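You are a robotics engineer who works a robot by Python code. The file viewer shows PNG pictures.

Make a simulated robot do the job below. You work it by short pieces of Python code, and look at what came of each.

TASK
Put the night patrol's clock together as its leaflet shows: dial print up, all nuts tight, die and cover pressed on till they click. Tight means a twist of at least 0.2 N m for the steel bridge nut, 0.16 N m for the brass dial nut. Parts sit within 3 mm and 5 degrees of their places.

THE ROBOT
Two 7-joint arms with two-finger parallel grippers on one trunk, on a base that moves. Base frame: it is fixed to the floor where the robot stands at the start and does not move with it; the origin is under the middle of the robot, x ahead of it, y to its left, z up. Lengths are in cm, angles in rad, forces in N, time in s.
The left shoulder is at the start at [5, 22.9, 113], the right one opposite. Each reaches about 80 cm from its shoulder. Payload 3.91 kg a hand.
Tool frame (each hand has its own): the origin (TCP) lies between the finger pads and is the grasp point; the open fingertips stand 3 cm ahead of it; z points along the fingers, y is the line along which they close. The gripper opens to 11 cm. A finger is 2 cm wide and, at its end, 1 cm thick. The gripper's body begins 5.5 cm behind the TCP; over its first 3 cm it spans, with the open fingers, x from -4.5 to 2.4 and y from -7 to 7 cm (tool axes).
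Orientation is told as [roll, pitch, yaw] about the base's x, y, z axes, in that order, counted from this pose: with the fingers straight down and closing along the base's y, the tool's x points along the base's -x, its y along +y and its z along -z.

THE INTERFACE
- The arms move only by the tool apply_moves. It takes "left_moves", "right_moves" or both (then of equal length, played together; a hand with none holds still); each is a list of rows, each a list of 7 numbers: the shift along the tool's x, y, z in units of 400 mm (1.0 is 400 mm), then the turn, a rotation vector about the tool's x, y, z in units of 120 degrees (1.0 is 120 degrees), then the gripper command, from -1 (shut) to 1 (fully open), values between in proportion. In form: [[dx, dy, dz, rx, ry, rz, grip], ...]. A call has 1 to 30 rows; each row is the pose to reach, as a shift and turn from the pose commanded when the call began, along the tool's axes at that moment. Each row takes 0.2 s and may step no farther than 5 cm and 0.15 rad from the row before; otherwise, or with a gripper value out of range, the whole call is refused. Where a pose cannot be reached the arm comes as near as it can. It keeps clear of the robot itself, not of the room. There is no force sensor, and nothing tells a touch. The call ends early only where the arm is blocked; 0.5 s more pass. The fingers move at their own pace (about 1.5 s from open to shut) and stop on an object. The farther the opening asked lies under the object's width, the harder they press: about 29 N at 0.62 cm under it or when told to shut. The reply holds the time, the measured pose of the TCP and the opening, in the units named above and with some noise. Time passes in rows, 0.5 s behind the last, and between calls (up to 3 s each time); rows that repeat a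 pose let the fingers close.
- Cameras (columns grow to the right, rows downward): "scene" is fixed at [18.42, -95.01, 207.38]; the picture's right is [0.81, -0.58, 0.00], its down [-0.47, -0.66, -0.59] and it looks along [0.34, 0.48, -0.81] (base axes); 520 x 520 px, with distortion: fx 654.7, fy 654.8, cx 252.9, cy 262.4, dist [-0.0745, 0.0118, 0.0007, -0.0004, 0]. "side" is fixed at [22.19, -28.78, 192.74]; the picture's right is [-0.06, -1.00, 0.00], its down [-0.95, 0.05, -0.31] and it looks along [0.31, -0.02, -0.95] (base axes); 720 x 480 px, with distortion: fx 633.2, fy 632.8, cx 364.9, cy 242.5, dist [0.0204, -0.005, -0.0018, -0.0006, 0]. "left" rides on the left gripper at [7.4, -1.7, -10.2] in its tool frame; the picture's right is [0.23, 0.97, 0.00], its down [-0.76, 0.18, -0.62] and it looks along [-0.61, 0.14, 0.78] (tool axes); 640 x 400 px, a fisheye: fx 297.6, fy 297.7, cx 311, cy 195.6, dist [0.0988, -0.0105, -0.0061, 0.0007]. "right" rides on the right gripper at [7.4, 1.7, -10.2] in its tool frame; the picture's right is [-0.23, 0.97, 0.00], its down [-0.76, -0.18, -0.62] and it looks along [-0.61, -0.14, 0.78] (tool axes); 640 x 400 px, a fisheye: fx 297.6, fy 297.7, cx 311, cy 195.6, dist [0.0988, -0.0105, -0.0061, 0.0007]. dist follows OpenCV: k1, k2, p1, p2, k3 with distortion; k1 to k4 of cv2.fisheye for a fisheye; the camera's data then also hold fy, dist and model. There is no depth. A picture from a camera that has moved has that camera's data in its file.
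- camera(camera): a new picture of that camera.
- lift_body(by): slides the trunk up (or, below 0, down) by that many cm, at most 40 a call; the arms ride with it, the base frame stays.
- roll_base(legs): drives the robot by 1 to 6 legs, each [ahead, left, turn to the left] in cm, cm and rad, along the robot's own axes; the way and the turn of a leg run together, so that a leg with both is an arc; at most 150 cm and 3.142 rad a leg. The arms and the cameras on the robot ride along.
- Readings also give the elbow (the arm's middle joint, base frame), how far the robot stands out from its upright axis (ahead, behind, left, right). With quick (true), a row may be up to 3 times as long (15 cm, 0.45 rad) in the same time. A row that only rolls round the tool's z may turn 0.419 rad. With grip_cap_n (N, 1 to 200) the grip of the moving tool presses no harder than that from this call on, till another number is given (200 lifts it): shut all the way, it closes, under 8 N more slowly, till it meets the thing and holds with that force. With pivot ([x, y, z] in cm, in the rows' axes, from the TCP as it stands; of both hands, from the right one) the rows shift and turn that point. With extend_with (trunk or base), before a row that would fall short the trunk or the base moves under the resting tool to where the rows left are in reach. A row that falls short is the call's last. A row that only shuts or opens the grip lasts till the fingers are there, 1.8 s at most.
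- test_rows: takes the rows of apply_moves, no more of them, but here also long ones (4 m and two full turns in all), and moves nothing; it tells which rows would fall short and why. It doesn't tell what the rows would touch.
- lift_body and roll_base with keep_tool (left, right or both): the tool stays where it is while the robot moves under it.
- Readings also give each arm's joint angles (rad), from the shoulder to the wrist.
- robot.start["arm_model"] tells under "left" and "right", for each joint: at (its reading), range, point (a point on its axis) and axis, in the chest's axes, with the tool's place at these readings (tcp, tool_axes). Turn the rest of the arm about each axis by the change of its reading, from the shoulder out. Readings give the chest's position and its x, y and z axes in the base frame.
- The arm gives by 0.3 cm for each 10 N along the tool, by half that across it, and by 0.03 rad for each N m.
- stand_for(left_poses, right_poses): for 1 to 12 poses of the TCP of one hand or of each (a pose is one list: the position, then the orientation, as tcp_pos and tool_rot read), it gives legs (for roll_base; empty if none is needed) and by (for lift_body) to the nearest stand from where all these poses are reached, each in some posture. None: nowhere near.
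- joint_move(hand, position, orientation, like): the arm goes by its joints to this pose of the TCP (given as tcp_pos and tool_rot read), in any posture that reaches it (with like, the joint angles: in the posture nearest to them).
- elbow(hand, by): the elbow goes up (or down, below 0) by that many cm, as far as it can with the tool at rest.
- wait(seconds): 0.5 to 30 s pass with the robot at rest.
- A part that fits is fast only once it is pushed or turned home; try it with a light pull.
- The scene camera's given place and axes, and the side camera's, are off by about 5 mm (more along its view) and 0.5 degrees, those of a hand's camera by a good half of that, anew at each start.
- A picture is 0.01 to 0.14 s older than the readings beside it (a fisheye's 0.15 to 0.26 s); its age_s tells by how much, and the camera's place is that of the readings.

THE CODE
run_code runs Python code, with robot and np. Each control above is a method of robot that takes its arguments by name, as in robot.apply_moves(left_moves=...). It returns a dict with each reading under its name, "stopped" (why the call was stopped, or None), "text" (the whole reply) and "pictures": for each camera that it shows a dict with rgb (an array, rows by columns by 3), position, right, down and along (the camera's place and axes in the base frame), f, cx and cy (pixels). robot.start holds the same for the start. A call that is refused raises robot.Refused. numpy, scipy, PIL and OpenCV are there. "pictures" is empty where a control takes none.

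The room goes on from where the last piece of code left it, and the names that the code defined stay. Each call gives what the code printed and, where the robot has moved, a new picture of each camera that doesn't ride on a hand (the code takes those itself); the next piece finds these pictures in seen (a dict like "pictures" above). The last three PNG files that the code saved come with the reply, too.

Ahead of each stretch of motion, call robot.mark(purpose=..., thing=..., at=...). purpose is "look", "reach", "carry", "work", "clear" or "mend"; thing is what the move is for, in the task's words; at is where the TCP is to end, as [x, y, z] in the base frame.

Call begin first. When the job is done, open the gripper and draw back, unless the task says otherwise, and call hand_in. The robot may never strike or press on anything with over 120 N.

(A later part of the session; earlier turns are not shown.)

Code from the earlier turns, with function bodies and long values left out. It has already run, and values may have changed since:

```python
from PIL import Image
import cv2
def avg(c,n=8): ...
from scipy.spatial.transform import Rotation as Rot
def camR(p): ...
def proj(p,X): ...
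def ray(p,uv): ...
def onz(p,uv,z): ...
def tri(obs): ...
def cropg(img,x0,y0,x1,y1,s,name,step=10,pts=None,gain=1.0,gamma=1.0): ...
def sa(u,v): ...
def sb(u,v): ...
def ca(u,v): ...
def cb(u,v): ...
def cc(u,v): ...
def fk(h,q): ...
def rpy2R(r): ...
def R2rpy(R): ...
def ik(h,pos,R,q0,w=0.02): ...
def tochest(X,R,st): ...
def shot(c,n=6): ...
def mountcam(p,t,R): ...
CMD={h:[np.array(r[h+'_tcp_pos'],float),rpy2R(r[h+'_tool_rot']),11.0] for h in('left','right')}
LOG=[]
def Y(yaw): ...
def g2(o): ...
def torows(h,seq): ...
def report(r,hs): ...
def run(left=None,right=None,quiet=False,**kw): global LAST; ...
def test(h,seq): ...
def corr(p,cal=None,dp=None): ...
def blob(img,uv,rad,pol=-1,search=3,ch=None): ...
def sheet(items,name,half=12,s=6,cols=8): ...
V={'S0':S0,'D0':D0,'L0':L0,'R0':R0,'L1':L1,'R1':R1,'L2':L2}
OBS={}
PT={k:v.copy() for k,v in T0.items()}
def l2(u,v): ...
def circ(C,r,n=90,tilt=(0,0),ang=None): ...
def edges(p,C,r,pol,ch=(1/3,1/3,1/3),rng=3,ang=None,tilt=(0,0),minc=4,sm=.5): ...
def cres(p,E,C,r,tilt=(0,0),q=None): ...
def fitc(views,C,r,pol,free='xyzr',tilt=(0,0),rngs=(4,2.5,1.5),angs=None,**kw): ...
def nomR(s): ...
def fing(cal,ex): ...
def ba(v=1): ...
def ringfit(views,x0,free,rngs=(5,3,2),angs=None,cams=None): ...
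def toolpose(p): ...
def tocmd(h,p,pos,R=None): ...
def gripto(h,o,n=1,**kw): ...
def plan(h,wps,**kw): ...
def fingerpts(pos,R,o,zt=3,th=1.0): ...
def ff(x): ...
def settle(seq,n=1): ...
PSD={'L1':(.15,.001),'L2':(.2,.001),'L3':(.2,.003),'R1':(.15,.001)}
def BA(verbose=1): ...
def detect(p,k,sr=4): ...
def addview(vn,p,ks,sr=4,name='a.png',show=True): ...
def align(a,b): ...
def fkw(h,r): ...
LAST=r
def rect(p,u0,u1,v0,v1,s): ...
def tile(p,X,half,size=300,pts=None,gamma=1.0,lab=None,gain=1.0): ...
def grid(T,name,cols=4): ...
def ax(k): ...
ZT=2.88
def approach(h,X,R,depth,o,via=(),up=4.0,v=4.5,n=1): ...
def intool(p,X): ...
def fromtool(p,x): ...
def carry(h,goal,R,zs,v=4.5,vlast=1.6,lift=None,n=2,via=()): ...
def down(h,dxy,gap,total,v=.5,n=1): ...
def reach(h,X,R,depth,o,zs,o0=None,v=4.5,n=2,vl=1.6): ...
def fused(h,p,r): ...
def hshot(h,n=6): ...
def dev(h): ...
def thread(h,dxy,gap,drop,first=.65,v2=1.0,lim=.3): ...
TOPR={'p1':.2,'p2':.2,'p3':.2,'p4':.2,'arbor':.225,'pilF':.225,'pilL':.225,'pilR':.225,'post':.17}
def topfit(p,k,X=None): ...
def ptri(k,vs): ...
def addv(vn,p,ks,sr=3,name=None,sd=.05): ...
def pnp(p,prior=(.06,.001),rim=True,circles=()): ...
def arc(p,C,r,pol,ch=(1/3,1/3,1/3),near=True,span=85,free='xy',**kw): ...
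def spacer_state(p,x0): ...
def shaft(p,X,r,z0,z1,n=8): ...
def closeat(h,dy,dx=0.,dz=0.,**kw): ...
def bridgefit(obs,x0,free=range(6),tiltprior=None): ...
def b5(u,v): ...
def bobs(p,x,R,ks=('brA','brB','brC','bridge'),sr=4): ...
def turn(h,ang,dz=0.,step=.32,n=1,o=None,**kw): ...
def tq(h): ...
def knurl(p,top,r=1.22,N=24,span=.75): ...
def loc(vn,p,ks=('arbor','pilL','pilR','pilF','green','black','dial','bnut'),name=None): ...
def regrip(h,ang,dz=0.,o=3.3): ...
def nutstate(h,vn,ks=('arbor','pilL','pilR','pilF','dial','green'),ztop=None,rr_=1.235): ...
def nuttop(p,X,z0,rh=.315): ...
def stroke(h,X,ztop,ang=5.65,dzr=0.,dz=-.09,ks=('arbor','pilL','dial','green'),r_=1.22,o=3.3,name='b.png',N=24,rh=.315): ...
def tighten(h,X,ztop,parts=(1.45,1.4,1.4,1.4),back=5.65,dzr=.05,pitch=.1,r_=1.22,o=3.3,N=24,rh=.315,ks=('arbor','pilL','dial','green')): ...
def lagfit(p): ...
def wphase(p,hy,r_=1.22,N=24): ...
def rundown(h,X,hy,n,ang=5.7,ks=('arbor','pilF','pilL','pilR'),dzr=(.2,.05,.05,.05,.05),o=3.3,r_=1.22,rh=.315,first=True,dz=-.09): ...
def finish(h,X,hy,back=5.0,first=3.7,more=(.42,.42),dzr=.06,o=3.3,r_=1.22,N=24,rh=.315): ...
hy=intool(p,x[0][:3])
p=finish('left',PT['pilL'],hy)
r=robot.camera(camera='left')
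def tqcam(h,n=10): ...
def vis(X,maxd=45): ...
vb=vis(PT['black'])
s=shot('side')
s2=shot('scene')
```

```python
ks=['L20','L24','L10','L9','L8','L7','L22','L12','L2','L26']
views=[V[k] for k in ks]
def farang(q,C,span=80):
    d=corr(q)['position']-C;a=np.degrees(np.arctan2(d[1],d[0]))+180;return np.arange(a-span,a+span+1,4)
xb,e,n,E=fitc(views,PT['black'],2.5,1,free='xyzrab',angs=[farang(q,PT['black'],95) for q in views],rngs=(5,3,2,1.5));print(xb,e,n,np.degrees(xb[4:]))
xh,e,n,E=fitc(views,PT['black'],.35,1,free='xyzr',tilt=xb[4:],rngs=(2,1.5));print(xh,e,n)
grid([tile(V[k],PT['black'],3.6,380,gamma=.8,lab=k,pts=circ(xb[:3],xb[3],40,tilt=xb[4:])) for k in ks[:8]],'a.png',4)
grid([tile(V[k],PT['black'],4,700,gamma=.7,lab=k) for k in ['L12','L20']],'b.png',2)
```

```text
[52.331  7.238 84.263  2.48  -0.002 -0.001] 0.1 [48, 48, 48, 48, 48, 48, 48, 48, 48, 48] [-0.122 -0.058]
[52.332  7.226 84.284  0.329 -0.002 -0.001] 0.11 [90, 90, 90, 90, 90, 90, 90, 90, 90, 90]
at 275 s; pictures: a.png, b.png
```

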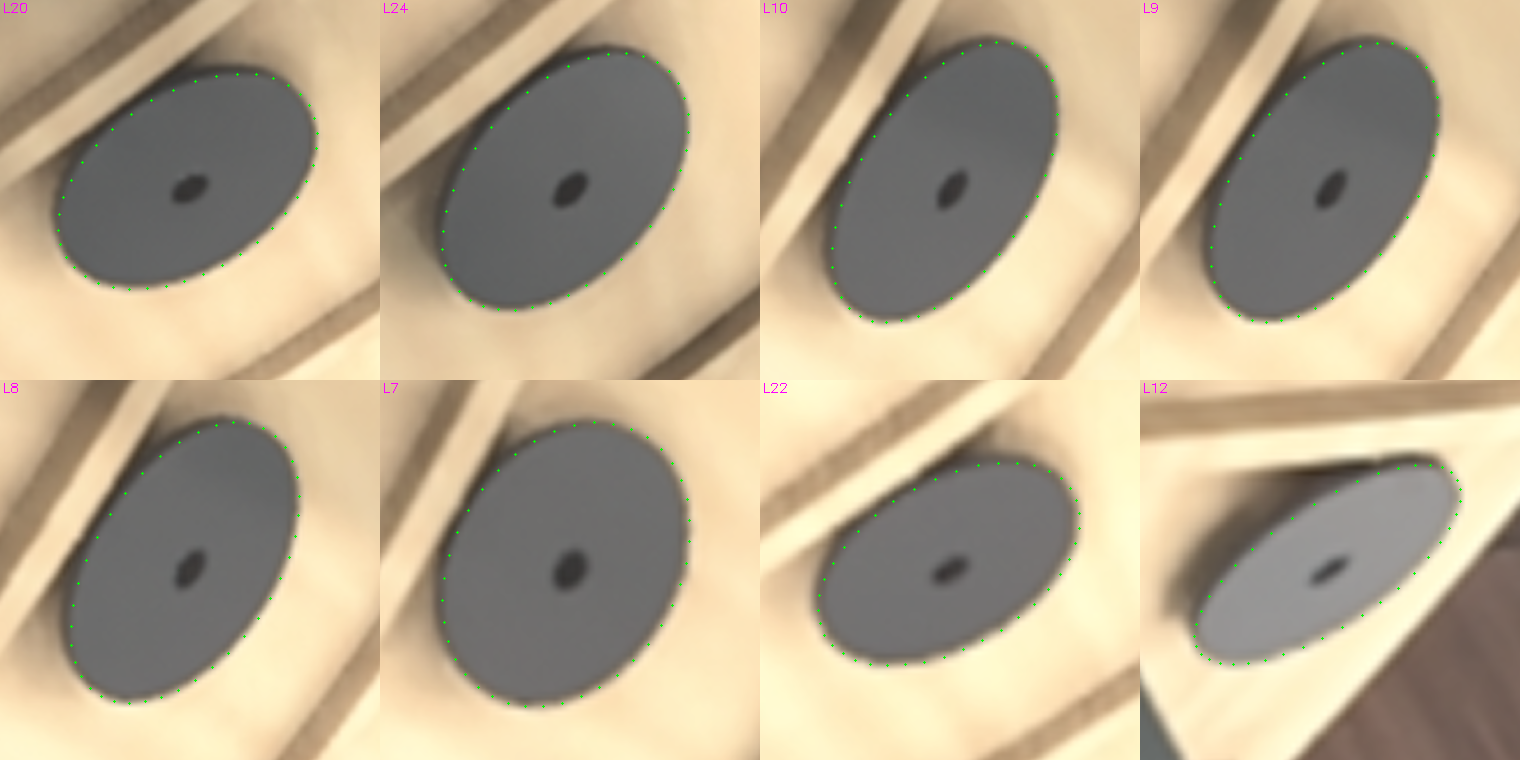

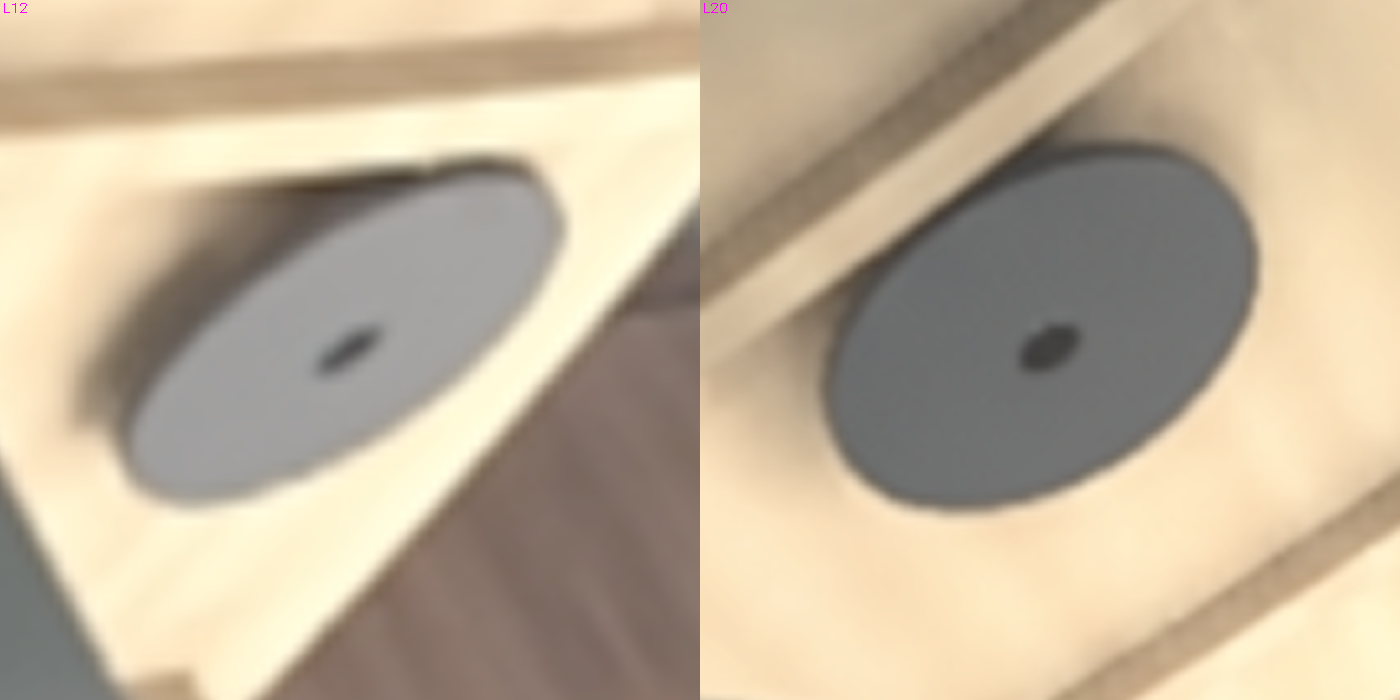

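```python
PT['black']=np.array([52.332,7.23,84.28])
grid([tile(s,PT['black'],5,400,pts=circ(PT['black'],2.5,30))],'a.png',1)
robot.mark(purpose='clear',thing='third steel bridge nut',at=[51.2,-15.3,95.5])
gripto('left',3.8,quiet=True)
R=Y(np.radians(82));g=PT['black']+R[:,2]*(.72-ZT);p0=CMD['left'][0]
seq=settle(plan('left',[(np.r_[p0[:2],95.8],None,None,3.0),(np.r_[g[:2],92.],R,6.4,4.5),(g+[0,0,2.0],None,None,3.0),(g,None,None,1.2)],blend=2.5),2)
print(g,len(seq));print([ (s_[0].round(1).tolist(),round(np.degrees(R2rpy(s_[1])[2]))) for s_ in seq]);test('left',seq)
```

```text
[52.332  7.23  86.44 ] 27
[([51.2, -15.2, 91.4], -63), ([51.2, -15.2, 93.7], -63), ([51.3, -14.4, 95.3], -61), ([51.3, -13.6, 95.5], -53), ([51.4, -12.5, 95.3], -45), ([51.4, -11.3, 95.1], -37), ([51.5, -10.0, 94.9], -30), ([51.5, -8.8, 94.7], -22), ([51.6, -7.6, 94.5], -14), ([51.7, -6.4, 94.3], -6), ([51.7, -5.2, 94.1], 2), ([51.8, -4.0, 93.9], 9), ([51.8, -2.8, 93.7], 17), ([51.9, -1.6, 93.5], 25), ([52.0, -0.4, 93.3], 33), ([52.0, 0.9, 93.1], 41), ([52.1, 2.1, 92.9], 49), ([52.1, 3.3, 92.7], 56), ([52.2, 4.5, 92.5], 64), ([52.3, 5.7, 92.3], 72), ([52.3, 6.6, 91.9], 80), ([52.3, 7.2, 90.1], 82), ([52.3, 7.2, 88.3], 82), ([52.3, 7.2, 87.2], 82), ([52.3, 7.2, 86.4], 82), ([52.3, 7.2, 86.4], 82), ([52.3, 7.2, 86.4], 82)]
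test 27 every row is in reach
at 275 s; pictures: scene, side, a.png
```

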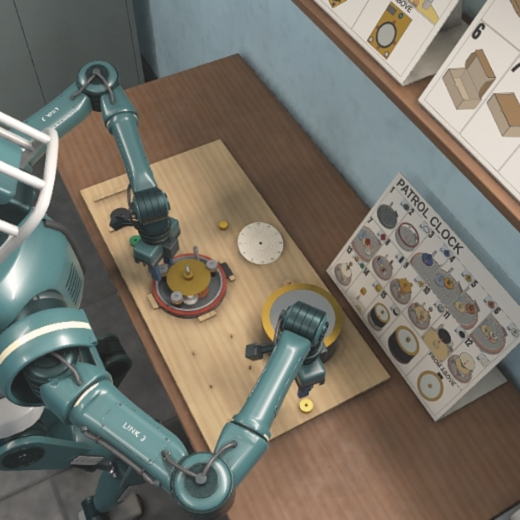

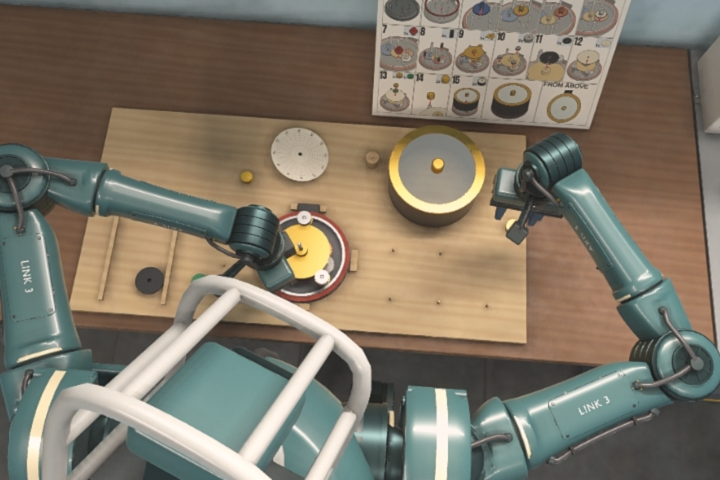

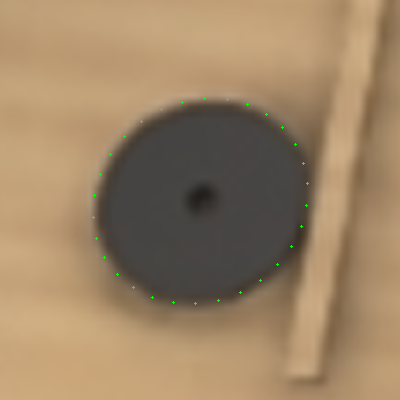

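```python
robot.mark(purpose='reach',thing='black disc',at=g.round(1).tolist())
run(left=seq)
p=hshot('left');V['L36']=p
x=fitc([p],PT['black'],.33,1,free='xyr',rngs=(5,3,1.5),minc=1);hy=intool(p,x[0][:3]);print(hy,x[0],x[1:3],dev('left'))
x2=fitc([p],x[0][:3],2.49,1,free='xyr',angs=[farang(p,PT['black'],55)],rngs=(4,2,1.5));print(intool(p,x2[0][:3]),x2[0],x2[1:3])
grid([tile(p,x[0][:3],4.5,700,gamma=.7,pts=np.r_[circ(x[0][:3],2.49,40),circ(x[0][:3],.33,12)])],'b.png',1)
```

```text
rows 27
left t=280.9 tcp=[52.29  6.99 86.39] rot=[0.001, 0.001, 1.432] d=[-0.042 -0.24  -0.05 ] dR=[-0.001  0.001  0.001] open=6.37 q=[1.798, 1.229, -2.14, 2.365, -1.775, 1.269, -0.428] chest=[18.52, -14.76, 113.06]
[-0.134 -0.024  2.139] [52.329  7.266 84.28   0.361  0.     0.   ] (np.float64(0.09), [90]) [-0.002 -0.157 -0.022]
[-0.126 -0.031  2.139] [52.335  7.257 84.28   2.507  0.     0.   ] (np.float64(0.09), [28])
at 281 s; pictures: scene, side, b.png
```

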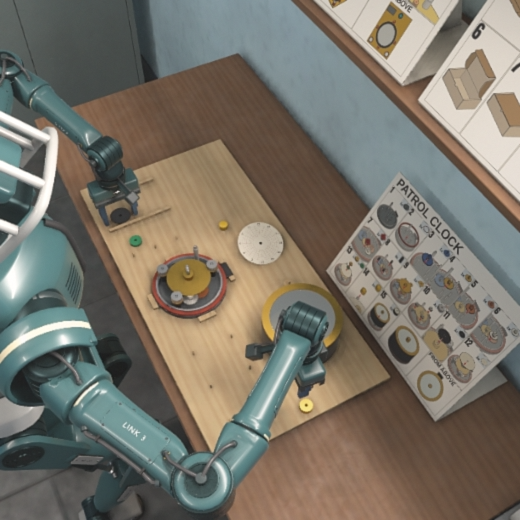

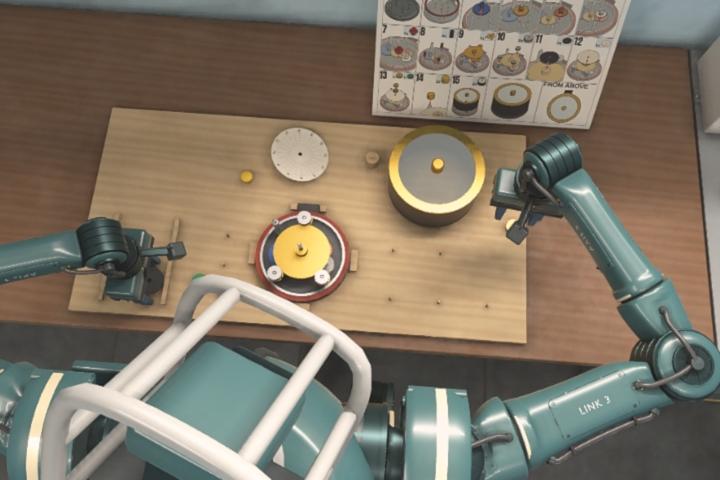

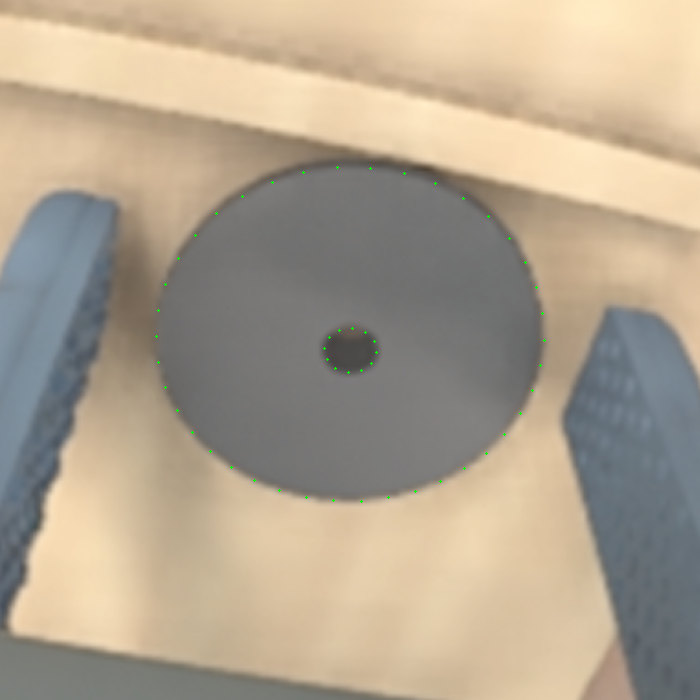

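```python
closeat('left',-.04,dx=-.1)
p=hshot('left');x=fitc([p],fromtool(p,[-.03,.015,2.14]),.35,1,free='xyr',rngs=(4,2,1.5),minc=1);hy=intool(p,x[0][:3]);print(hy,x[0],x[1:3],dev('left'))
x2=fitc([p],x[0][:3],2.49,1,free='xyr',angs=[farang(p,PT['black'],55)],rngs=(4,2,1.5));print(intool(p,x2[0][:3]),x2[0],x2[1:3])
grid([tile(p,x[0][:3],4.5,600,gamma=.7,pts=np.r_[circ(x[0][:3],2.49,40),circ(x[0][:3],.33,12)])],'a.png',1)
if 4.6<LAST['left_opening']<5.1 and np.hypot(*hy[:2])<.25:
    R=Y(np.radians(82));goal=np.r_[PT['arbor'][:2],PT['arbor'][2]+.45+1.03]-R@hy
    p0=CMD['left'][0]
    seq=settle(plan('left',[(np.r_[p0[:2],90.5],None,None,2.5),(np.r_[goal[0]-.8,goal[1]+8,97.6],R,None,4.5),(np.r_[goal[:2],97.6],R,None,3.5),(goal,R,None,1.4)],blend=2.0),2)
    print(goal,[s_[0].round(1).tolist() for s_ in seq])
    robot.mark(purpose='carry',thing='black disc',at=goal.round(1).tolist())
    run(left=seq);p=hshot('left')
    Image.fromarray(cv2.resize(p['rgb'],None,fx=1.6,fy=1.6,interpolation=cv2.INTER_CUBIC)).save('b.png')
```

```text
rows 2
left t=282.1 tcp=[52.36  7.4  86.4 ] rot=[0.001, 0.001, 1.432] d=[-0.026  0.077 -0.04 ] dR=[-0.001  0.001  0.001] open=4.79 q=[1.798, 1.234, -2.14, 2.361, -1.773, 1.271, -0.435] chest=[18.53, -14.76, 113.06]
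[-0.034  0.02   2.14 ] [52.387  7.37  84.26   0.363  0.     0.   ] (np.float64(0.12), [83]) [ 0.025  0.004 -0.039]
[-0.053  0.016  2.14 ] [52.394  7.387 84.26   2.5    0.     0.   ] (np.float64(0.09), [28])
[ 55.182 -19.892  95.241] [[52.4, 7.3, 87.2], [52.4, 7.2, 89.4], [52.6, 5.4, 91.2], [53.0, 1.5, 92.6], [53.4, -2.6, 94.2], [53.8, -6.7, 95.7], [54.3, -10.8, 97.2], [54.6, -14.3, 97.6], [55.0, -17.6, 97.6], [55.2, -19.6, 97.3], [55.2, -19.9, 96.0], [55.2, -19.9, 95.2], [55.2, -19.9, 95.2], [55.2, -19.9, 95.2]]
rows 14
left t=285.0 tcp=[ 55.14 -19.99  95.14] rot=[-0.001, 0.002, 1.432] d=[-0.042 -0.098 -0.101] dR=[-0.002 -0.001  0.001] open=4.79 q=[1.861, 0.265, -1.827, 1.876, -1.351, 1.321, -0.024] chest=[18.57, -14.7, 112.96]
at 285 s; pictures: scene, side, a.png, b.png
```

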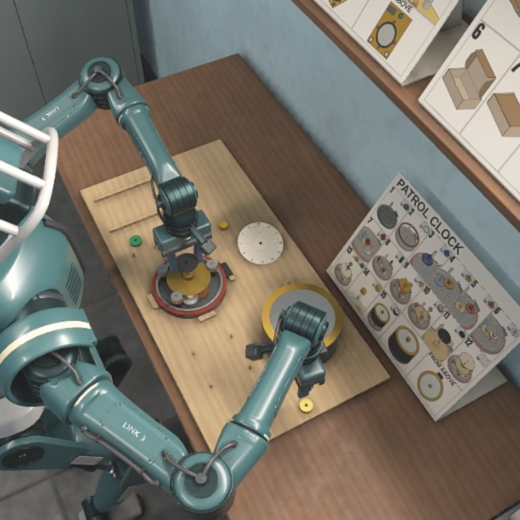

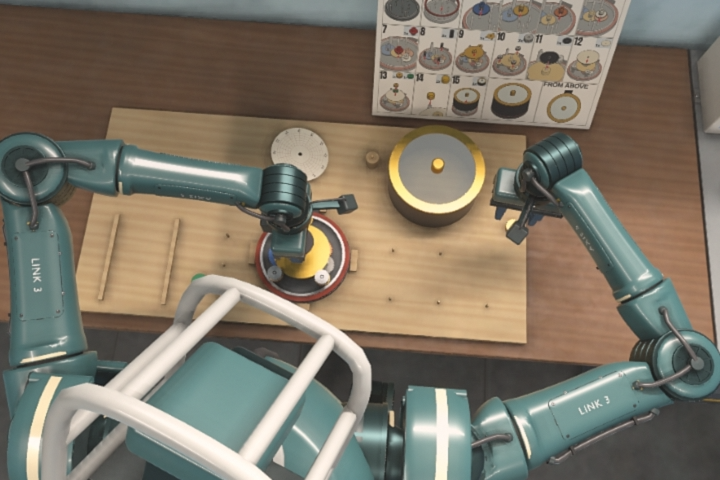

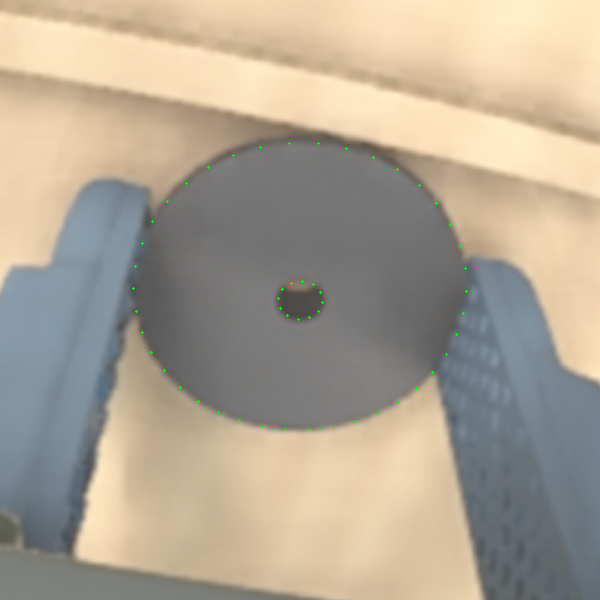

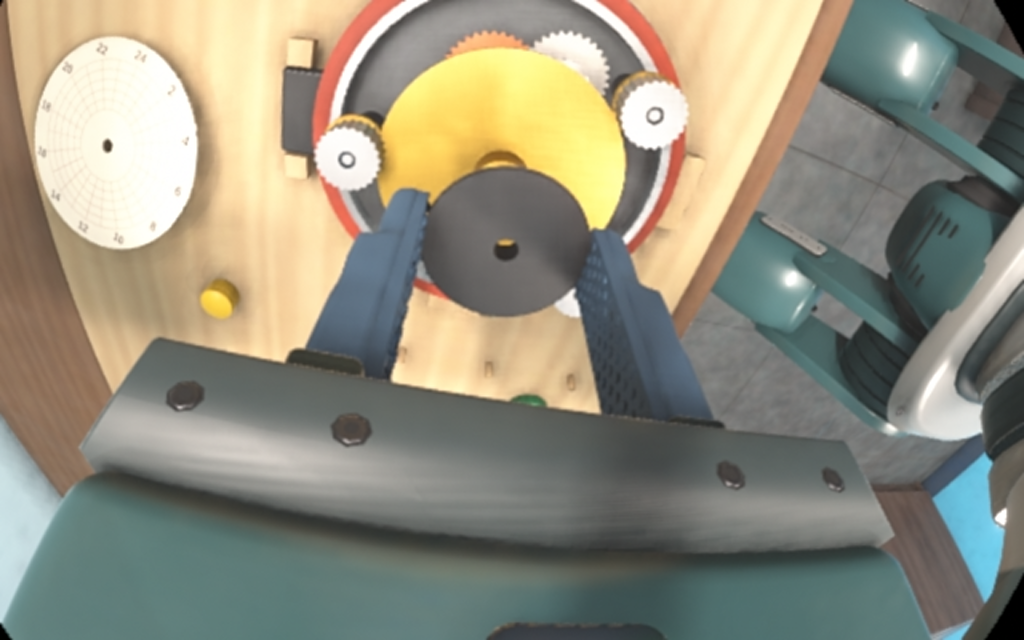

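```python
def loc2(vn,p,ks=('pilL','pilR','pilF'),blobs=('dial',),rim=True,name=None,circles=()):
    p.pop('dp',None);V[vn]=p;PSD[vn]=(.05,.001)
    if rim: pnp(p,circles=circles)
    T=[]
    for k in ks:
        uv=proj(corr(p),PT[k])[0]
        c,e,rr_=topfit(p,k)
        if c is not None and abs(rr_-TOPR[k])<.06 and e<.3: OBS[vn,k]=c
        print(k,None if c is None else (c-uv).round(2),e,round(rr_,3));T.append((k,p['rgb'],c if c is not None else uv,uv))
    for k in blobs:
        c,uv=detect(p,k,3)
        if c is not None: OBS[vn,k]=c;T.append((k,p['rgb'],c,uv));print(k,(c-uv).round(2))
    pnp(p,rim=rim,circles=circles)
    for k in list(OBS):
        if k[0]==vn: OBS.pop(k)
    if name: sheet(T,name,cols=len(T))
loc2('L37',p,ks=('pilR','pilF'),name='a.png')
x=fitc([p],fromtool(p,hy),.35,1,free='xyr',rngs=(3,2,1.5),minc=1,ch=(0,0,1));print(intool(p,x[0][:3]),x[0],x[1:3])
x2=fitc([p],x[0][:3],2.49,1,free='xyr',angs=[farang(p,x[0][:3],55)],rngs=(4,2,1.5));print(intool(p,x2[0][:3]),x2[0],x2[1:3])
print(PT['arbor']-x[0][:3],dev('left'))
grid([tile(p,x[0][:3],3.2,700,gamma=.8,pts=np.r_[circ(x[0][:3],2.5,40),circ(x[0][:3],.35,12),circ(x[0][:3]-[0,0,.3],2.5,40),circ(np.r_[PT['arbor'][:2],88.57],1.1,24)])],'b.png',1)
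```

```text
pnp dp [-0.044 -0.046 -0.046] [-0.421  0.24   0.099] rms 0.0 [] [(36, np.float64(0.25)), (38, np.float64(0.25))]
pilR [0.21 0.79] 0.02 0.206
pilF [-0.03  0.34] 0.01 0.199
dial [-0.04 -0.59]
pnp dp [-0.039 -0.062 -0.057] [-0.118  0.038  1.036] rms 0.3 [] [(37, np.float64(0.2)), (38, np.float64(0.33))]
[-0.039  0.019  2.14 ] [ 55.061 -19.923  93.001   0.359   0.      0.   ] (np.float64(0.09), [71])
[-0.081  0.021  2.14 ] [ 55.065 -19.881  93.001   2.472   0.      0.   ] (np.float64(0.1), [28])
[ 0.106  0.069 -1.38 ] [-0.027  0.005 -0.028]
at 285 s; pictures: a.png, b.png
```

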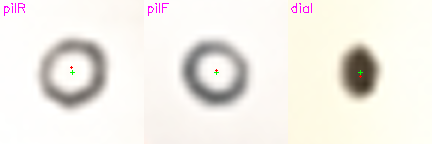

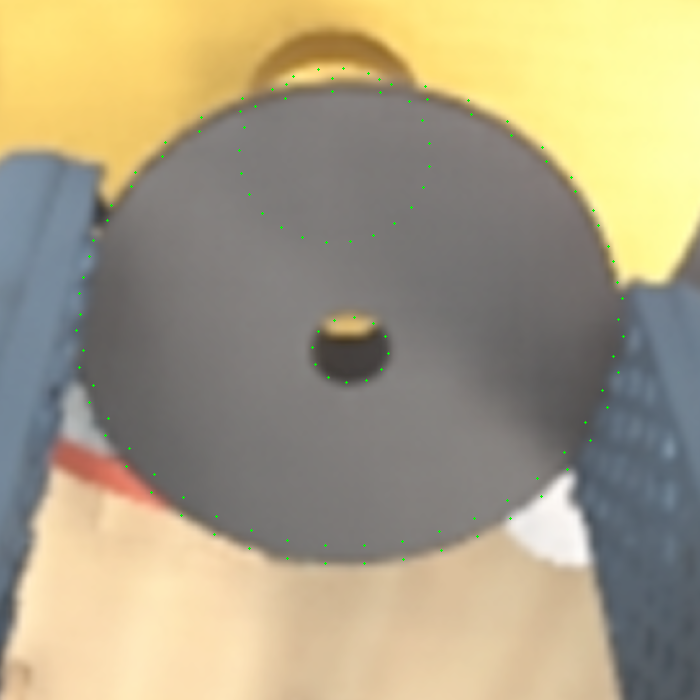

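```python
robot.mark(purpose='carry',thing='black disc',at=[55.2,-19.8,91.8])
ok=thread('left',np.array([.095,.05]),.4,3.42,v2=.9)
p=hshot('left');x=fitc([p],fromtool(p,hy),2.49,1,free='xyr',angs=[farang(p,fromtool(p,hy),55)],rngs=(4,2,1.5));print(intool(p,x[0][:3]),x[0],x[1:3])
grid([tile(p,fromtool(p,hy),3.6,700,gamma=.8)],'b.png',1)
```

```text
dev [-0.027  0.005 -0.028] [ 0.024  0.069 -0.068]
rows 6
left t=287.4 tcp=[ 55.27 -19.84  91.91] rot=[0.001, 0.001, 1.432] d=[-0.007  0.002  0.089] dR=[-0.001  0.001  0.001] open=4.79 q=[1.803, 0.255, -1.876, 1.871, -1.419, 1.274, -0.012] chest=[18.58, -14.71, 112.95]
dev [0.023 0.075 0.081]
[-0.065  0.019  2.14 ] [ 55.255 -19.707  89.728   2.49    0.      0.   ] (np.float64(0.07), [25])
at 287 s; pictures: scene, side, b.png
```

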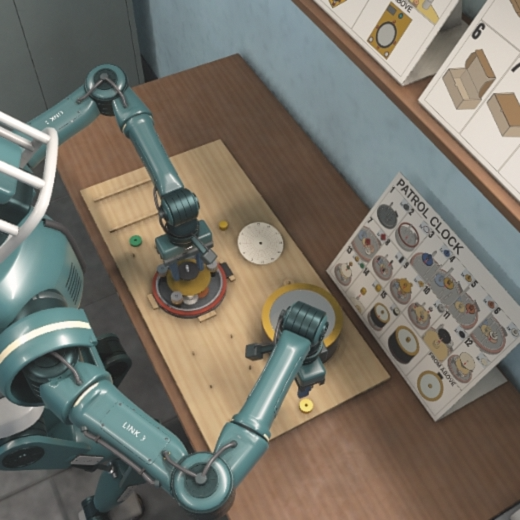

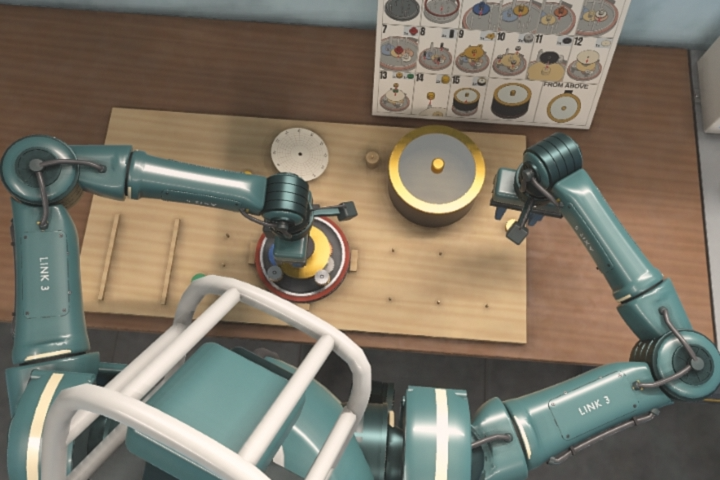

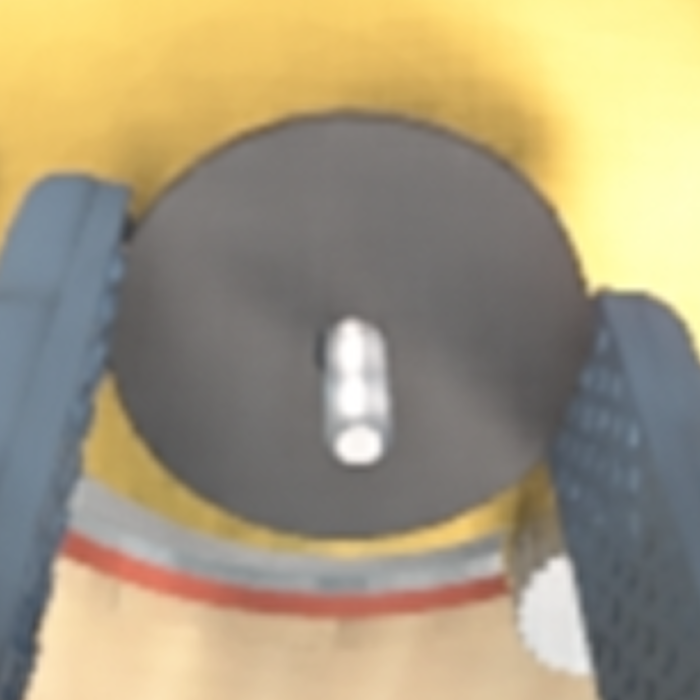

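```python
pL=p
vd=vis(PT['dial'],32);print(vd)
n0=np.array([-.028,-.27,.963]);t0=np.array([-n0[1],n0[0]])*np.arcsin(np.hypot(*n0[:2]))/np.hypot(*n0[:2])
ks=[k for d,k in vd][:16]
grid([tile(V[k],PT['dial'],7.5,380,lab=k,pts=circ(PT['dial'],5.39,40,tilt=t0)) for k in ks],'a.png',4)
```

```text
[(np.float64(11.8), 'R29'), (np.float64(11.9), 'R28'), (np.float64(17.6), 'R17'), (np.float64(23.7), 'L30'), (np.float64(23.8), 'R36'), (np.float64(23.9), 'R34'), (np.float64(25.9), 'R35'), (np.float64(26.0), 'R32'), (np.float64(26.1), 'R31'), (np.float64(26.3), 'L24'), (np.float64(26.7), 'R30'), (np.float64(28.6), 'L37'), (np.float64(29.6), 'L35'), (np.float64(30.5), 'L14')]
at 287 s; pictures: a.png
```

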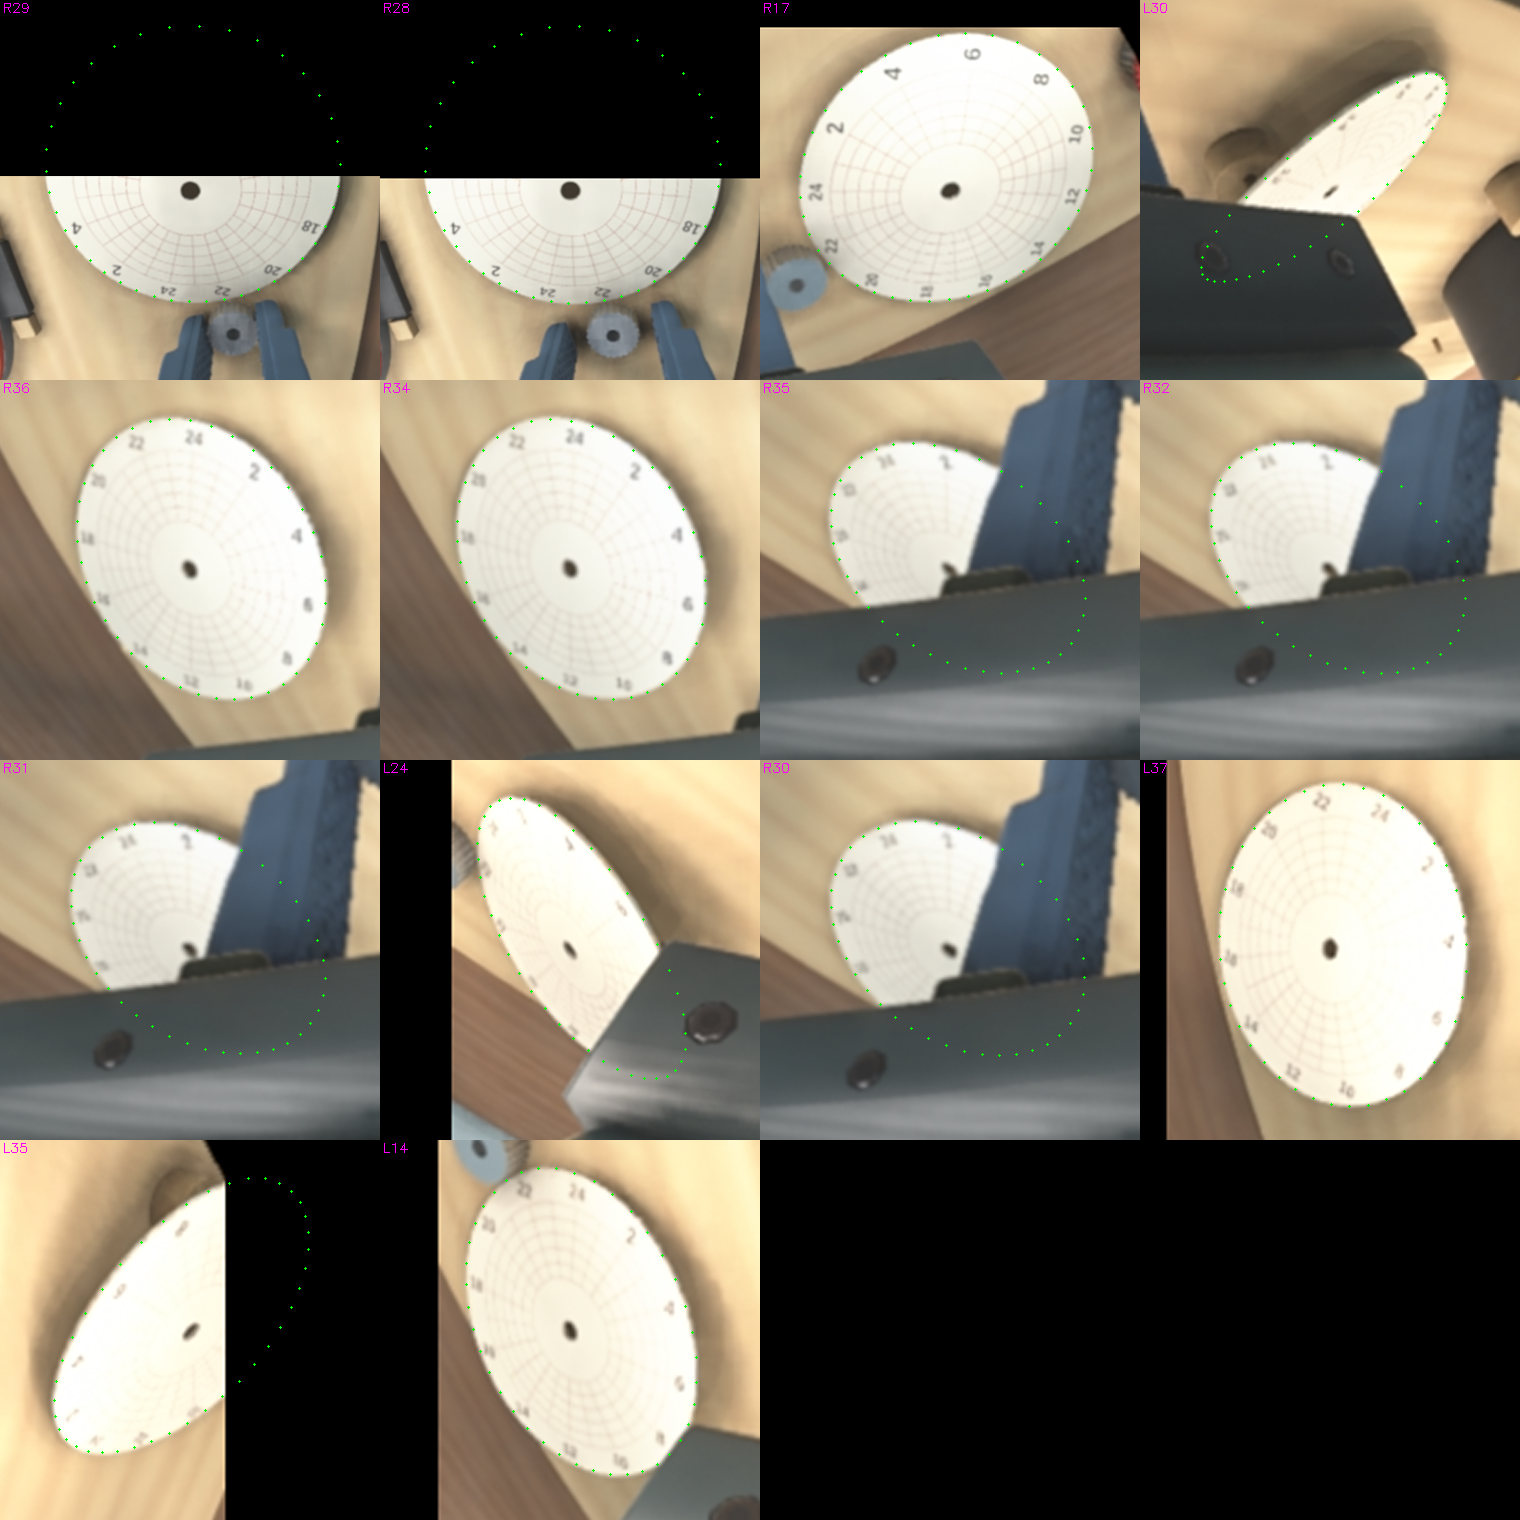

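```python
ks=['R17','R36','R34','L37','L14','R28','L35']
views=[V[k] for k in ks]
xd,e,n,E=fitc(views,PT['dial'],5.39,-1,free='xyzrab',tilt=t0,ch=(0,0,1),rngs=(3,2,1.5),minc=12);print(xd,e,n,np.degrees(xd[4:]))
for k,q in zip(ks,views):
    x,e,n,E=fitc([q],xd[:3],xd[3],-1,free='xyr',tilt=xd[4:],ch=(0,0,1),rngs=(2,1.5),minc=12);h_=fitc([q],xd[:3],.35,1,free='xyr',tilt=xd[4:],rngs=(2,1.5))
    print(k,x[:4],e,n,'hole',h_[0][:4])
grid([tile(V['L30'],PT['dial']+[0,2,0],7,750),tile(V['R28'],PT['dial']+[0,-4,0],3,750)],'a.png',2)
nd=Rot.from_rotvec([xd[4],xd[5],0]).apply([0,0,1]);print(nd)
```

```text
[ 74.885 -20.021  84.875   5.394   0.281  -0.026] 0.2 [90, 89, 90, 90, 90, 49, 40] [16.118 -1.502]
R17 [ 74.905 -19.996  84.875   5.383] 0.09 [90] hole [ 74.912 -19.987  84.875   0.322]
R36 [ 74.887 -20.025  84.875   5.399] 0.1 [89] hole [ 74.884 -20.035  84.875   0.3  ]
R34 [ 74.861 -20.062  84.875   5.387] 0.1 [90] hole [ 74.856 -20.056  84.875   0.299]
L37 [ 74.869 -20.03   84.875   5.383] 0.1 [90] hole [ 74.887 -20.036  84.875   0.314]
L14 [ 74.896 -19.975  84.875   5.391] 0.1 [90] hole [ 74.896 -19.977  84.875   0.303]
R28 [ 74.905 -19.984  84.875   5.434] 0.1 [49] hole [ 74.924 -19.981  84.875   0.345]
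L35 [ 75.012 -19.914  84.875   5.546] 0.15 [52] hole [ 74.914 -19.985  84.875   0.311]
[-0.026 -0.278  0.96 ]
at 287 s; pictures: a.png
```

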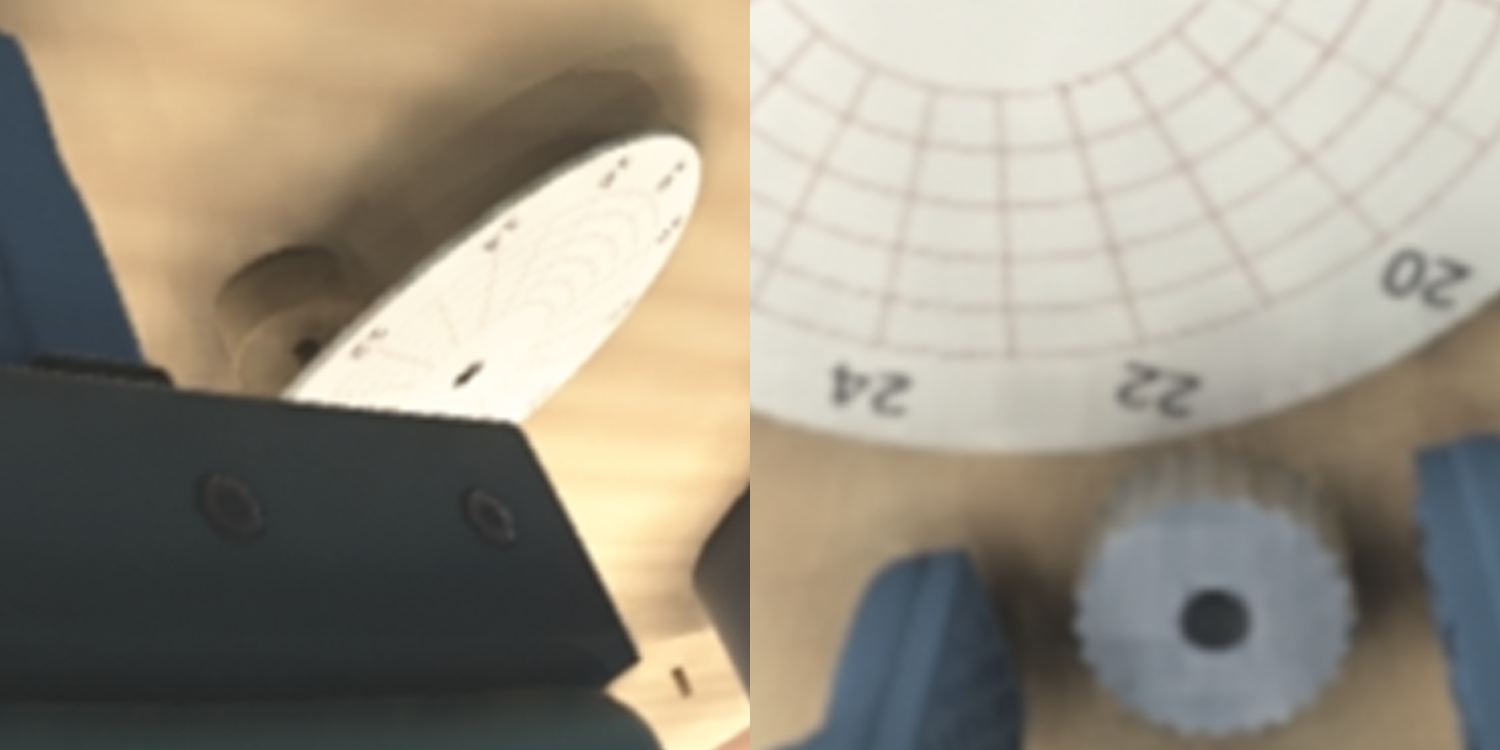

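```python
PT['dial']=np.array([74.895,-20.0,84.87]);PT.pop('black',None)
robot.mark(purpose='clear',thing='black disc',at=[55.2,-19.8,96])
gripto('left',6.3,quiet=True)
R0_=Y(np.radians(84));ax=np.cross([0,0,1.],nd);Rd=Rot.from_rotvec(ax/np.linalg.norm(ax)*np.arccos(nd[2])).as_matrix()@R0_;print(Rd)
gh=PT['dial']+Rd[:,2]*(-.6-ZT);p0=CMD['left'][0]
seq=settle(plan('left',[(np.r_[p0[:2],96.2],None,None,3.0),(np.r_[63.5,-20.3,96.2],None,11.,4.0),(gh-Rd[:,2]*3,Rd,None,3.5),(gh,None,None,1.5)],blend=2.5),2)
print([ (s_[0].round(1).tolist(),s_[2]) for s_ in seq]);test('left',seq)
```

```text
[[-0.101 -0.995  0.026]
 [-0.955  0.104  0.278]
 [-0.279  0.003 -0.96 ]]
[([55.3, -19.8, 92.6], 6.3), ([55.3, -19.8, 94.8], 6.3), ([57.7, -20.0, 96.2], 11.0), ([61.6, -20.2, 96.2], 11.0), ([65.0, -20.5, 95.5], 11.0), ([68.0, -20.9, 94.1], 11.0), ([71.1, -21.3, 92.8], 11.0), ([73.7, -21.7, 91.5], 11.0), ([74.7, -21.6, 90.3], 11.0), ([74.8, -21.2, 88.9], 11.0), ([74.8, -21.0, 88.2], 11.0), ([74.8, -21.0, 88.2], 11.0), ([74.8, -21.0, 88.2], 11.0)]
test 13 every row is in reach
at 288 s; pictures: scene, side
```

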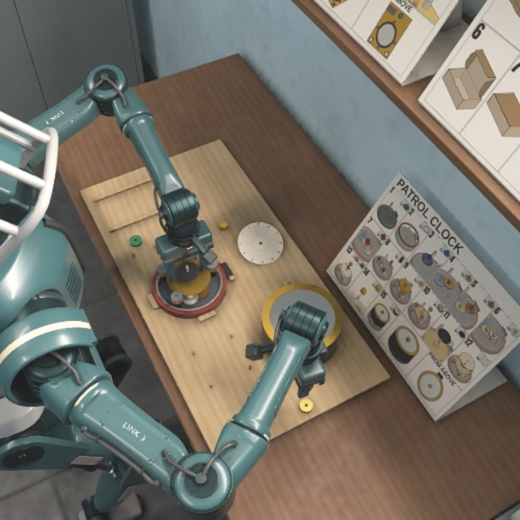

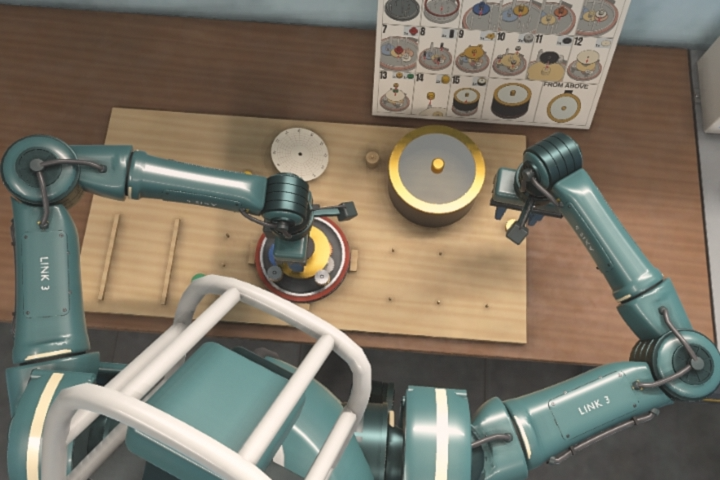

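```python
robot.mark(purpose='reach',thing='dial',at=(gh+Rd[:,2]*1.4).round(1).tolist())
run(left=seq);p=hshot('left');V['L38']=p
x,e,n,E=fitc([p],PT['dial'],5.39,-1,free='xyzab',tilt=xd[4:],ch=(0,0,1),rngs=(5,3,2,1.5),minc=12);print(x,e,n,'tool',intool(p,x[:3]),'normal in tool',Rot.from_rotvec([x[4],x[5],0]).apply([0,0,1])@toolpose(p)[1])
h_=fitc([p],x[:3],.35,1,free='xyr',tilt=x[4:],rngs=(2,1.5));print(h_[0],intool(p,h_[0][:3]),dev('left'))
pts=[fromtool(p,[a,b,ZT]) for a in(-.94,0,.94) for b in(-5.59,5.59)]
cropg(p['rgb'],150,20,490,270,4,'b.png',step=50,pts=np.r_[proj(corr(p),np.array(pts)),proj(corr(p),circ(x[:3],x[3],60,tilt=x[4:]))])
```

```text
rows 13
left t=290.8 tcp=[ 74.73 -21.    88.14] rot=[0.004, -0.284, 1.462] d=[-0.075 -0.034 -0.072] dR=[ 0.002  0.    -0.003] open=10.96 q=[1.597, -0.152, -1.981, 0.71, -1.417, 1.543, -0.698] chest=[18.48, -14.82, 113.04]
[ 74.893 -20.065  84.896   5.39    0.277  -0.019] 0.1 [80] tool [ 0.044 -0.075  3.414] normal in tool [-0.006 -0.008 -1.   ]
[ 74.893 -20.076  84.896   0.341   0.277  -0.019] [ 0.053 -0.076  3.411] [-0.045 -0.021 -0.055]
at 291 s; pictures: scene, side, b.png
```

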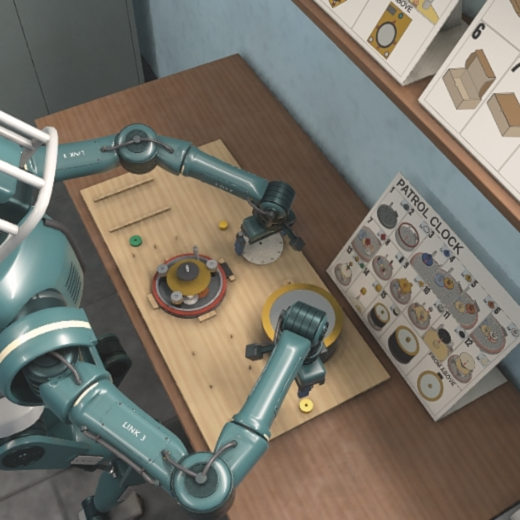

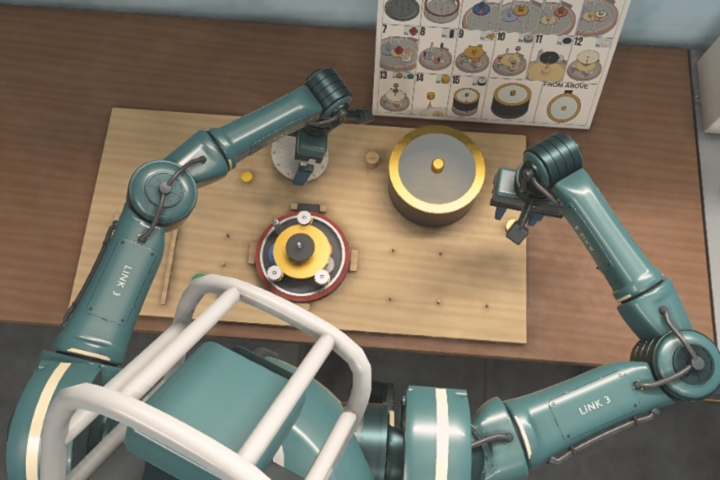

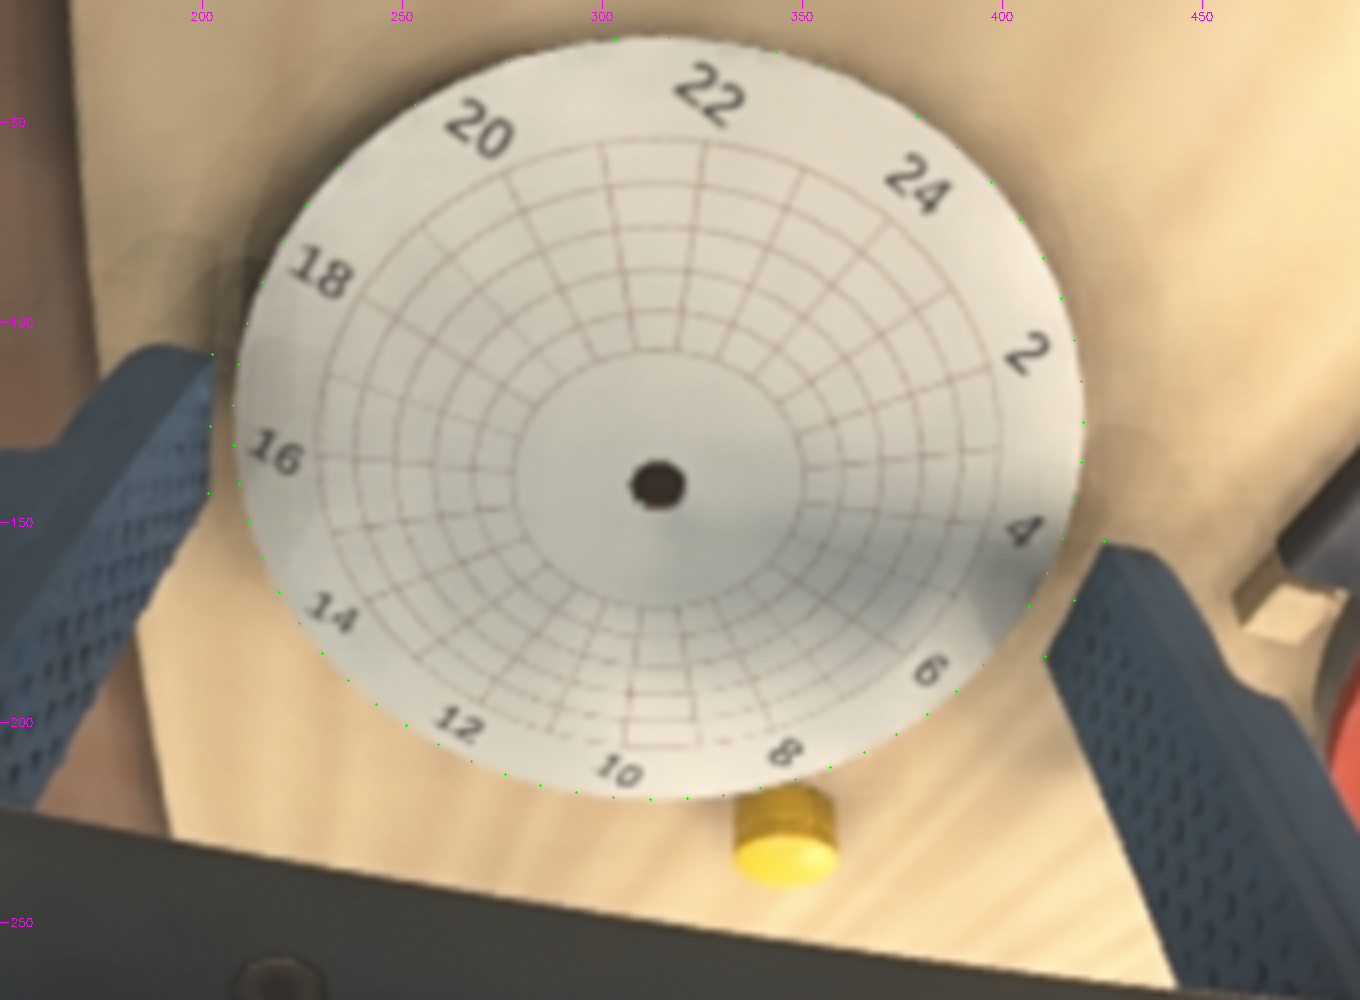

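```python
P0,Rc,_=CMD['left'];d=Rc@np.array([.05,-.08,0])
seq=[(P0+d+Rc[:,2]*z,Rc,11.) for z in(.15,.5,.85,1.15,1.35,1.35,1.35)]
run(left=seq);p=hshot('left');V['L39']=p
x,e,n,E=fitc([p],PT['dial'],5.39,-1,free='xyzab',tilt=xd[4:],ch=(0,0,1),rngs=(5,3,2,1.5),minc=12);print(x,e,n,'tool',intool(p,x[:3]),'normal in tool',Rot.from_rotvec([x[4],x[5],0]).apply([0,0,1])@toolpose(p)[1],dev('left'))
cropg(p['rgb'],150,20,490,270,3,'b.png',step=50,pts=np.r_[proj(corr(p),circ(x[:3],x[3],60,tilt=x[4:]))])
```

```text
rows 7
left t=292.3 tcp=[ 74.93 -20.71  86.82] rot=[0.005, -0.284, 1.463] d=[ 0.016 -0.063 -0.081] dR=[ 0.002  0.001 -0.002] open=10.96 q=[1.571, -0.157, -1.99, 0.691, -1.426, 1.524, -0.707] chest=[18.47, -14.82, 113.04]
[ 74.87  -20.126  84.902   5.39    0.276  -0.019] 0.1 [74] tool [-0.074  0.064  2.076] normal in tool [-0.007 -0.008 -1.   ] [-0.03  -0.142 -0.068]
at 292 s; pictures: scene, side, b.png
```

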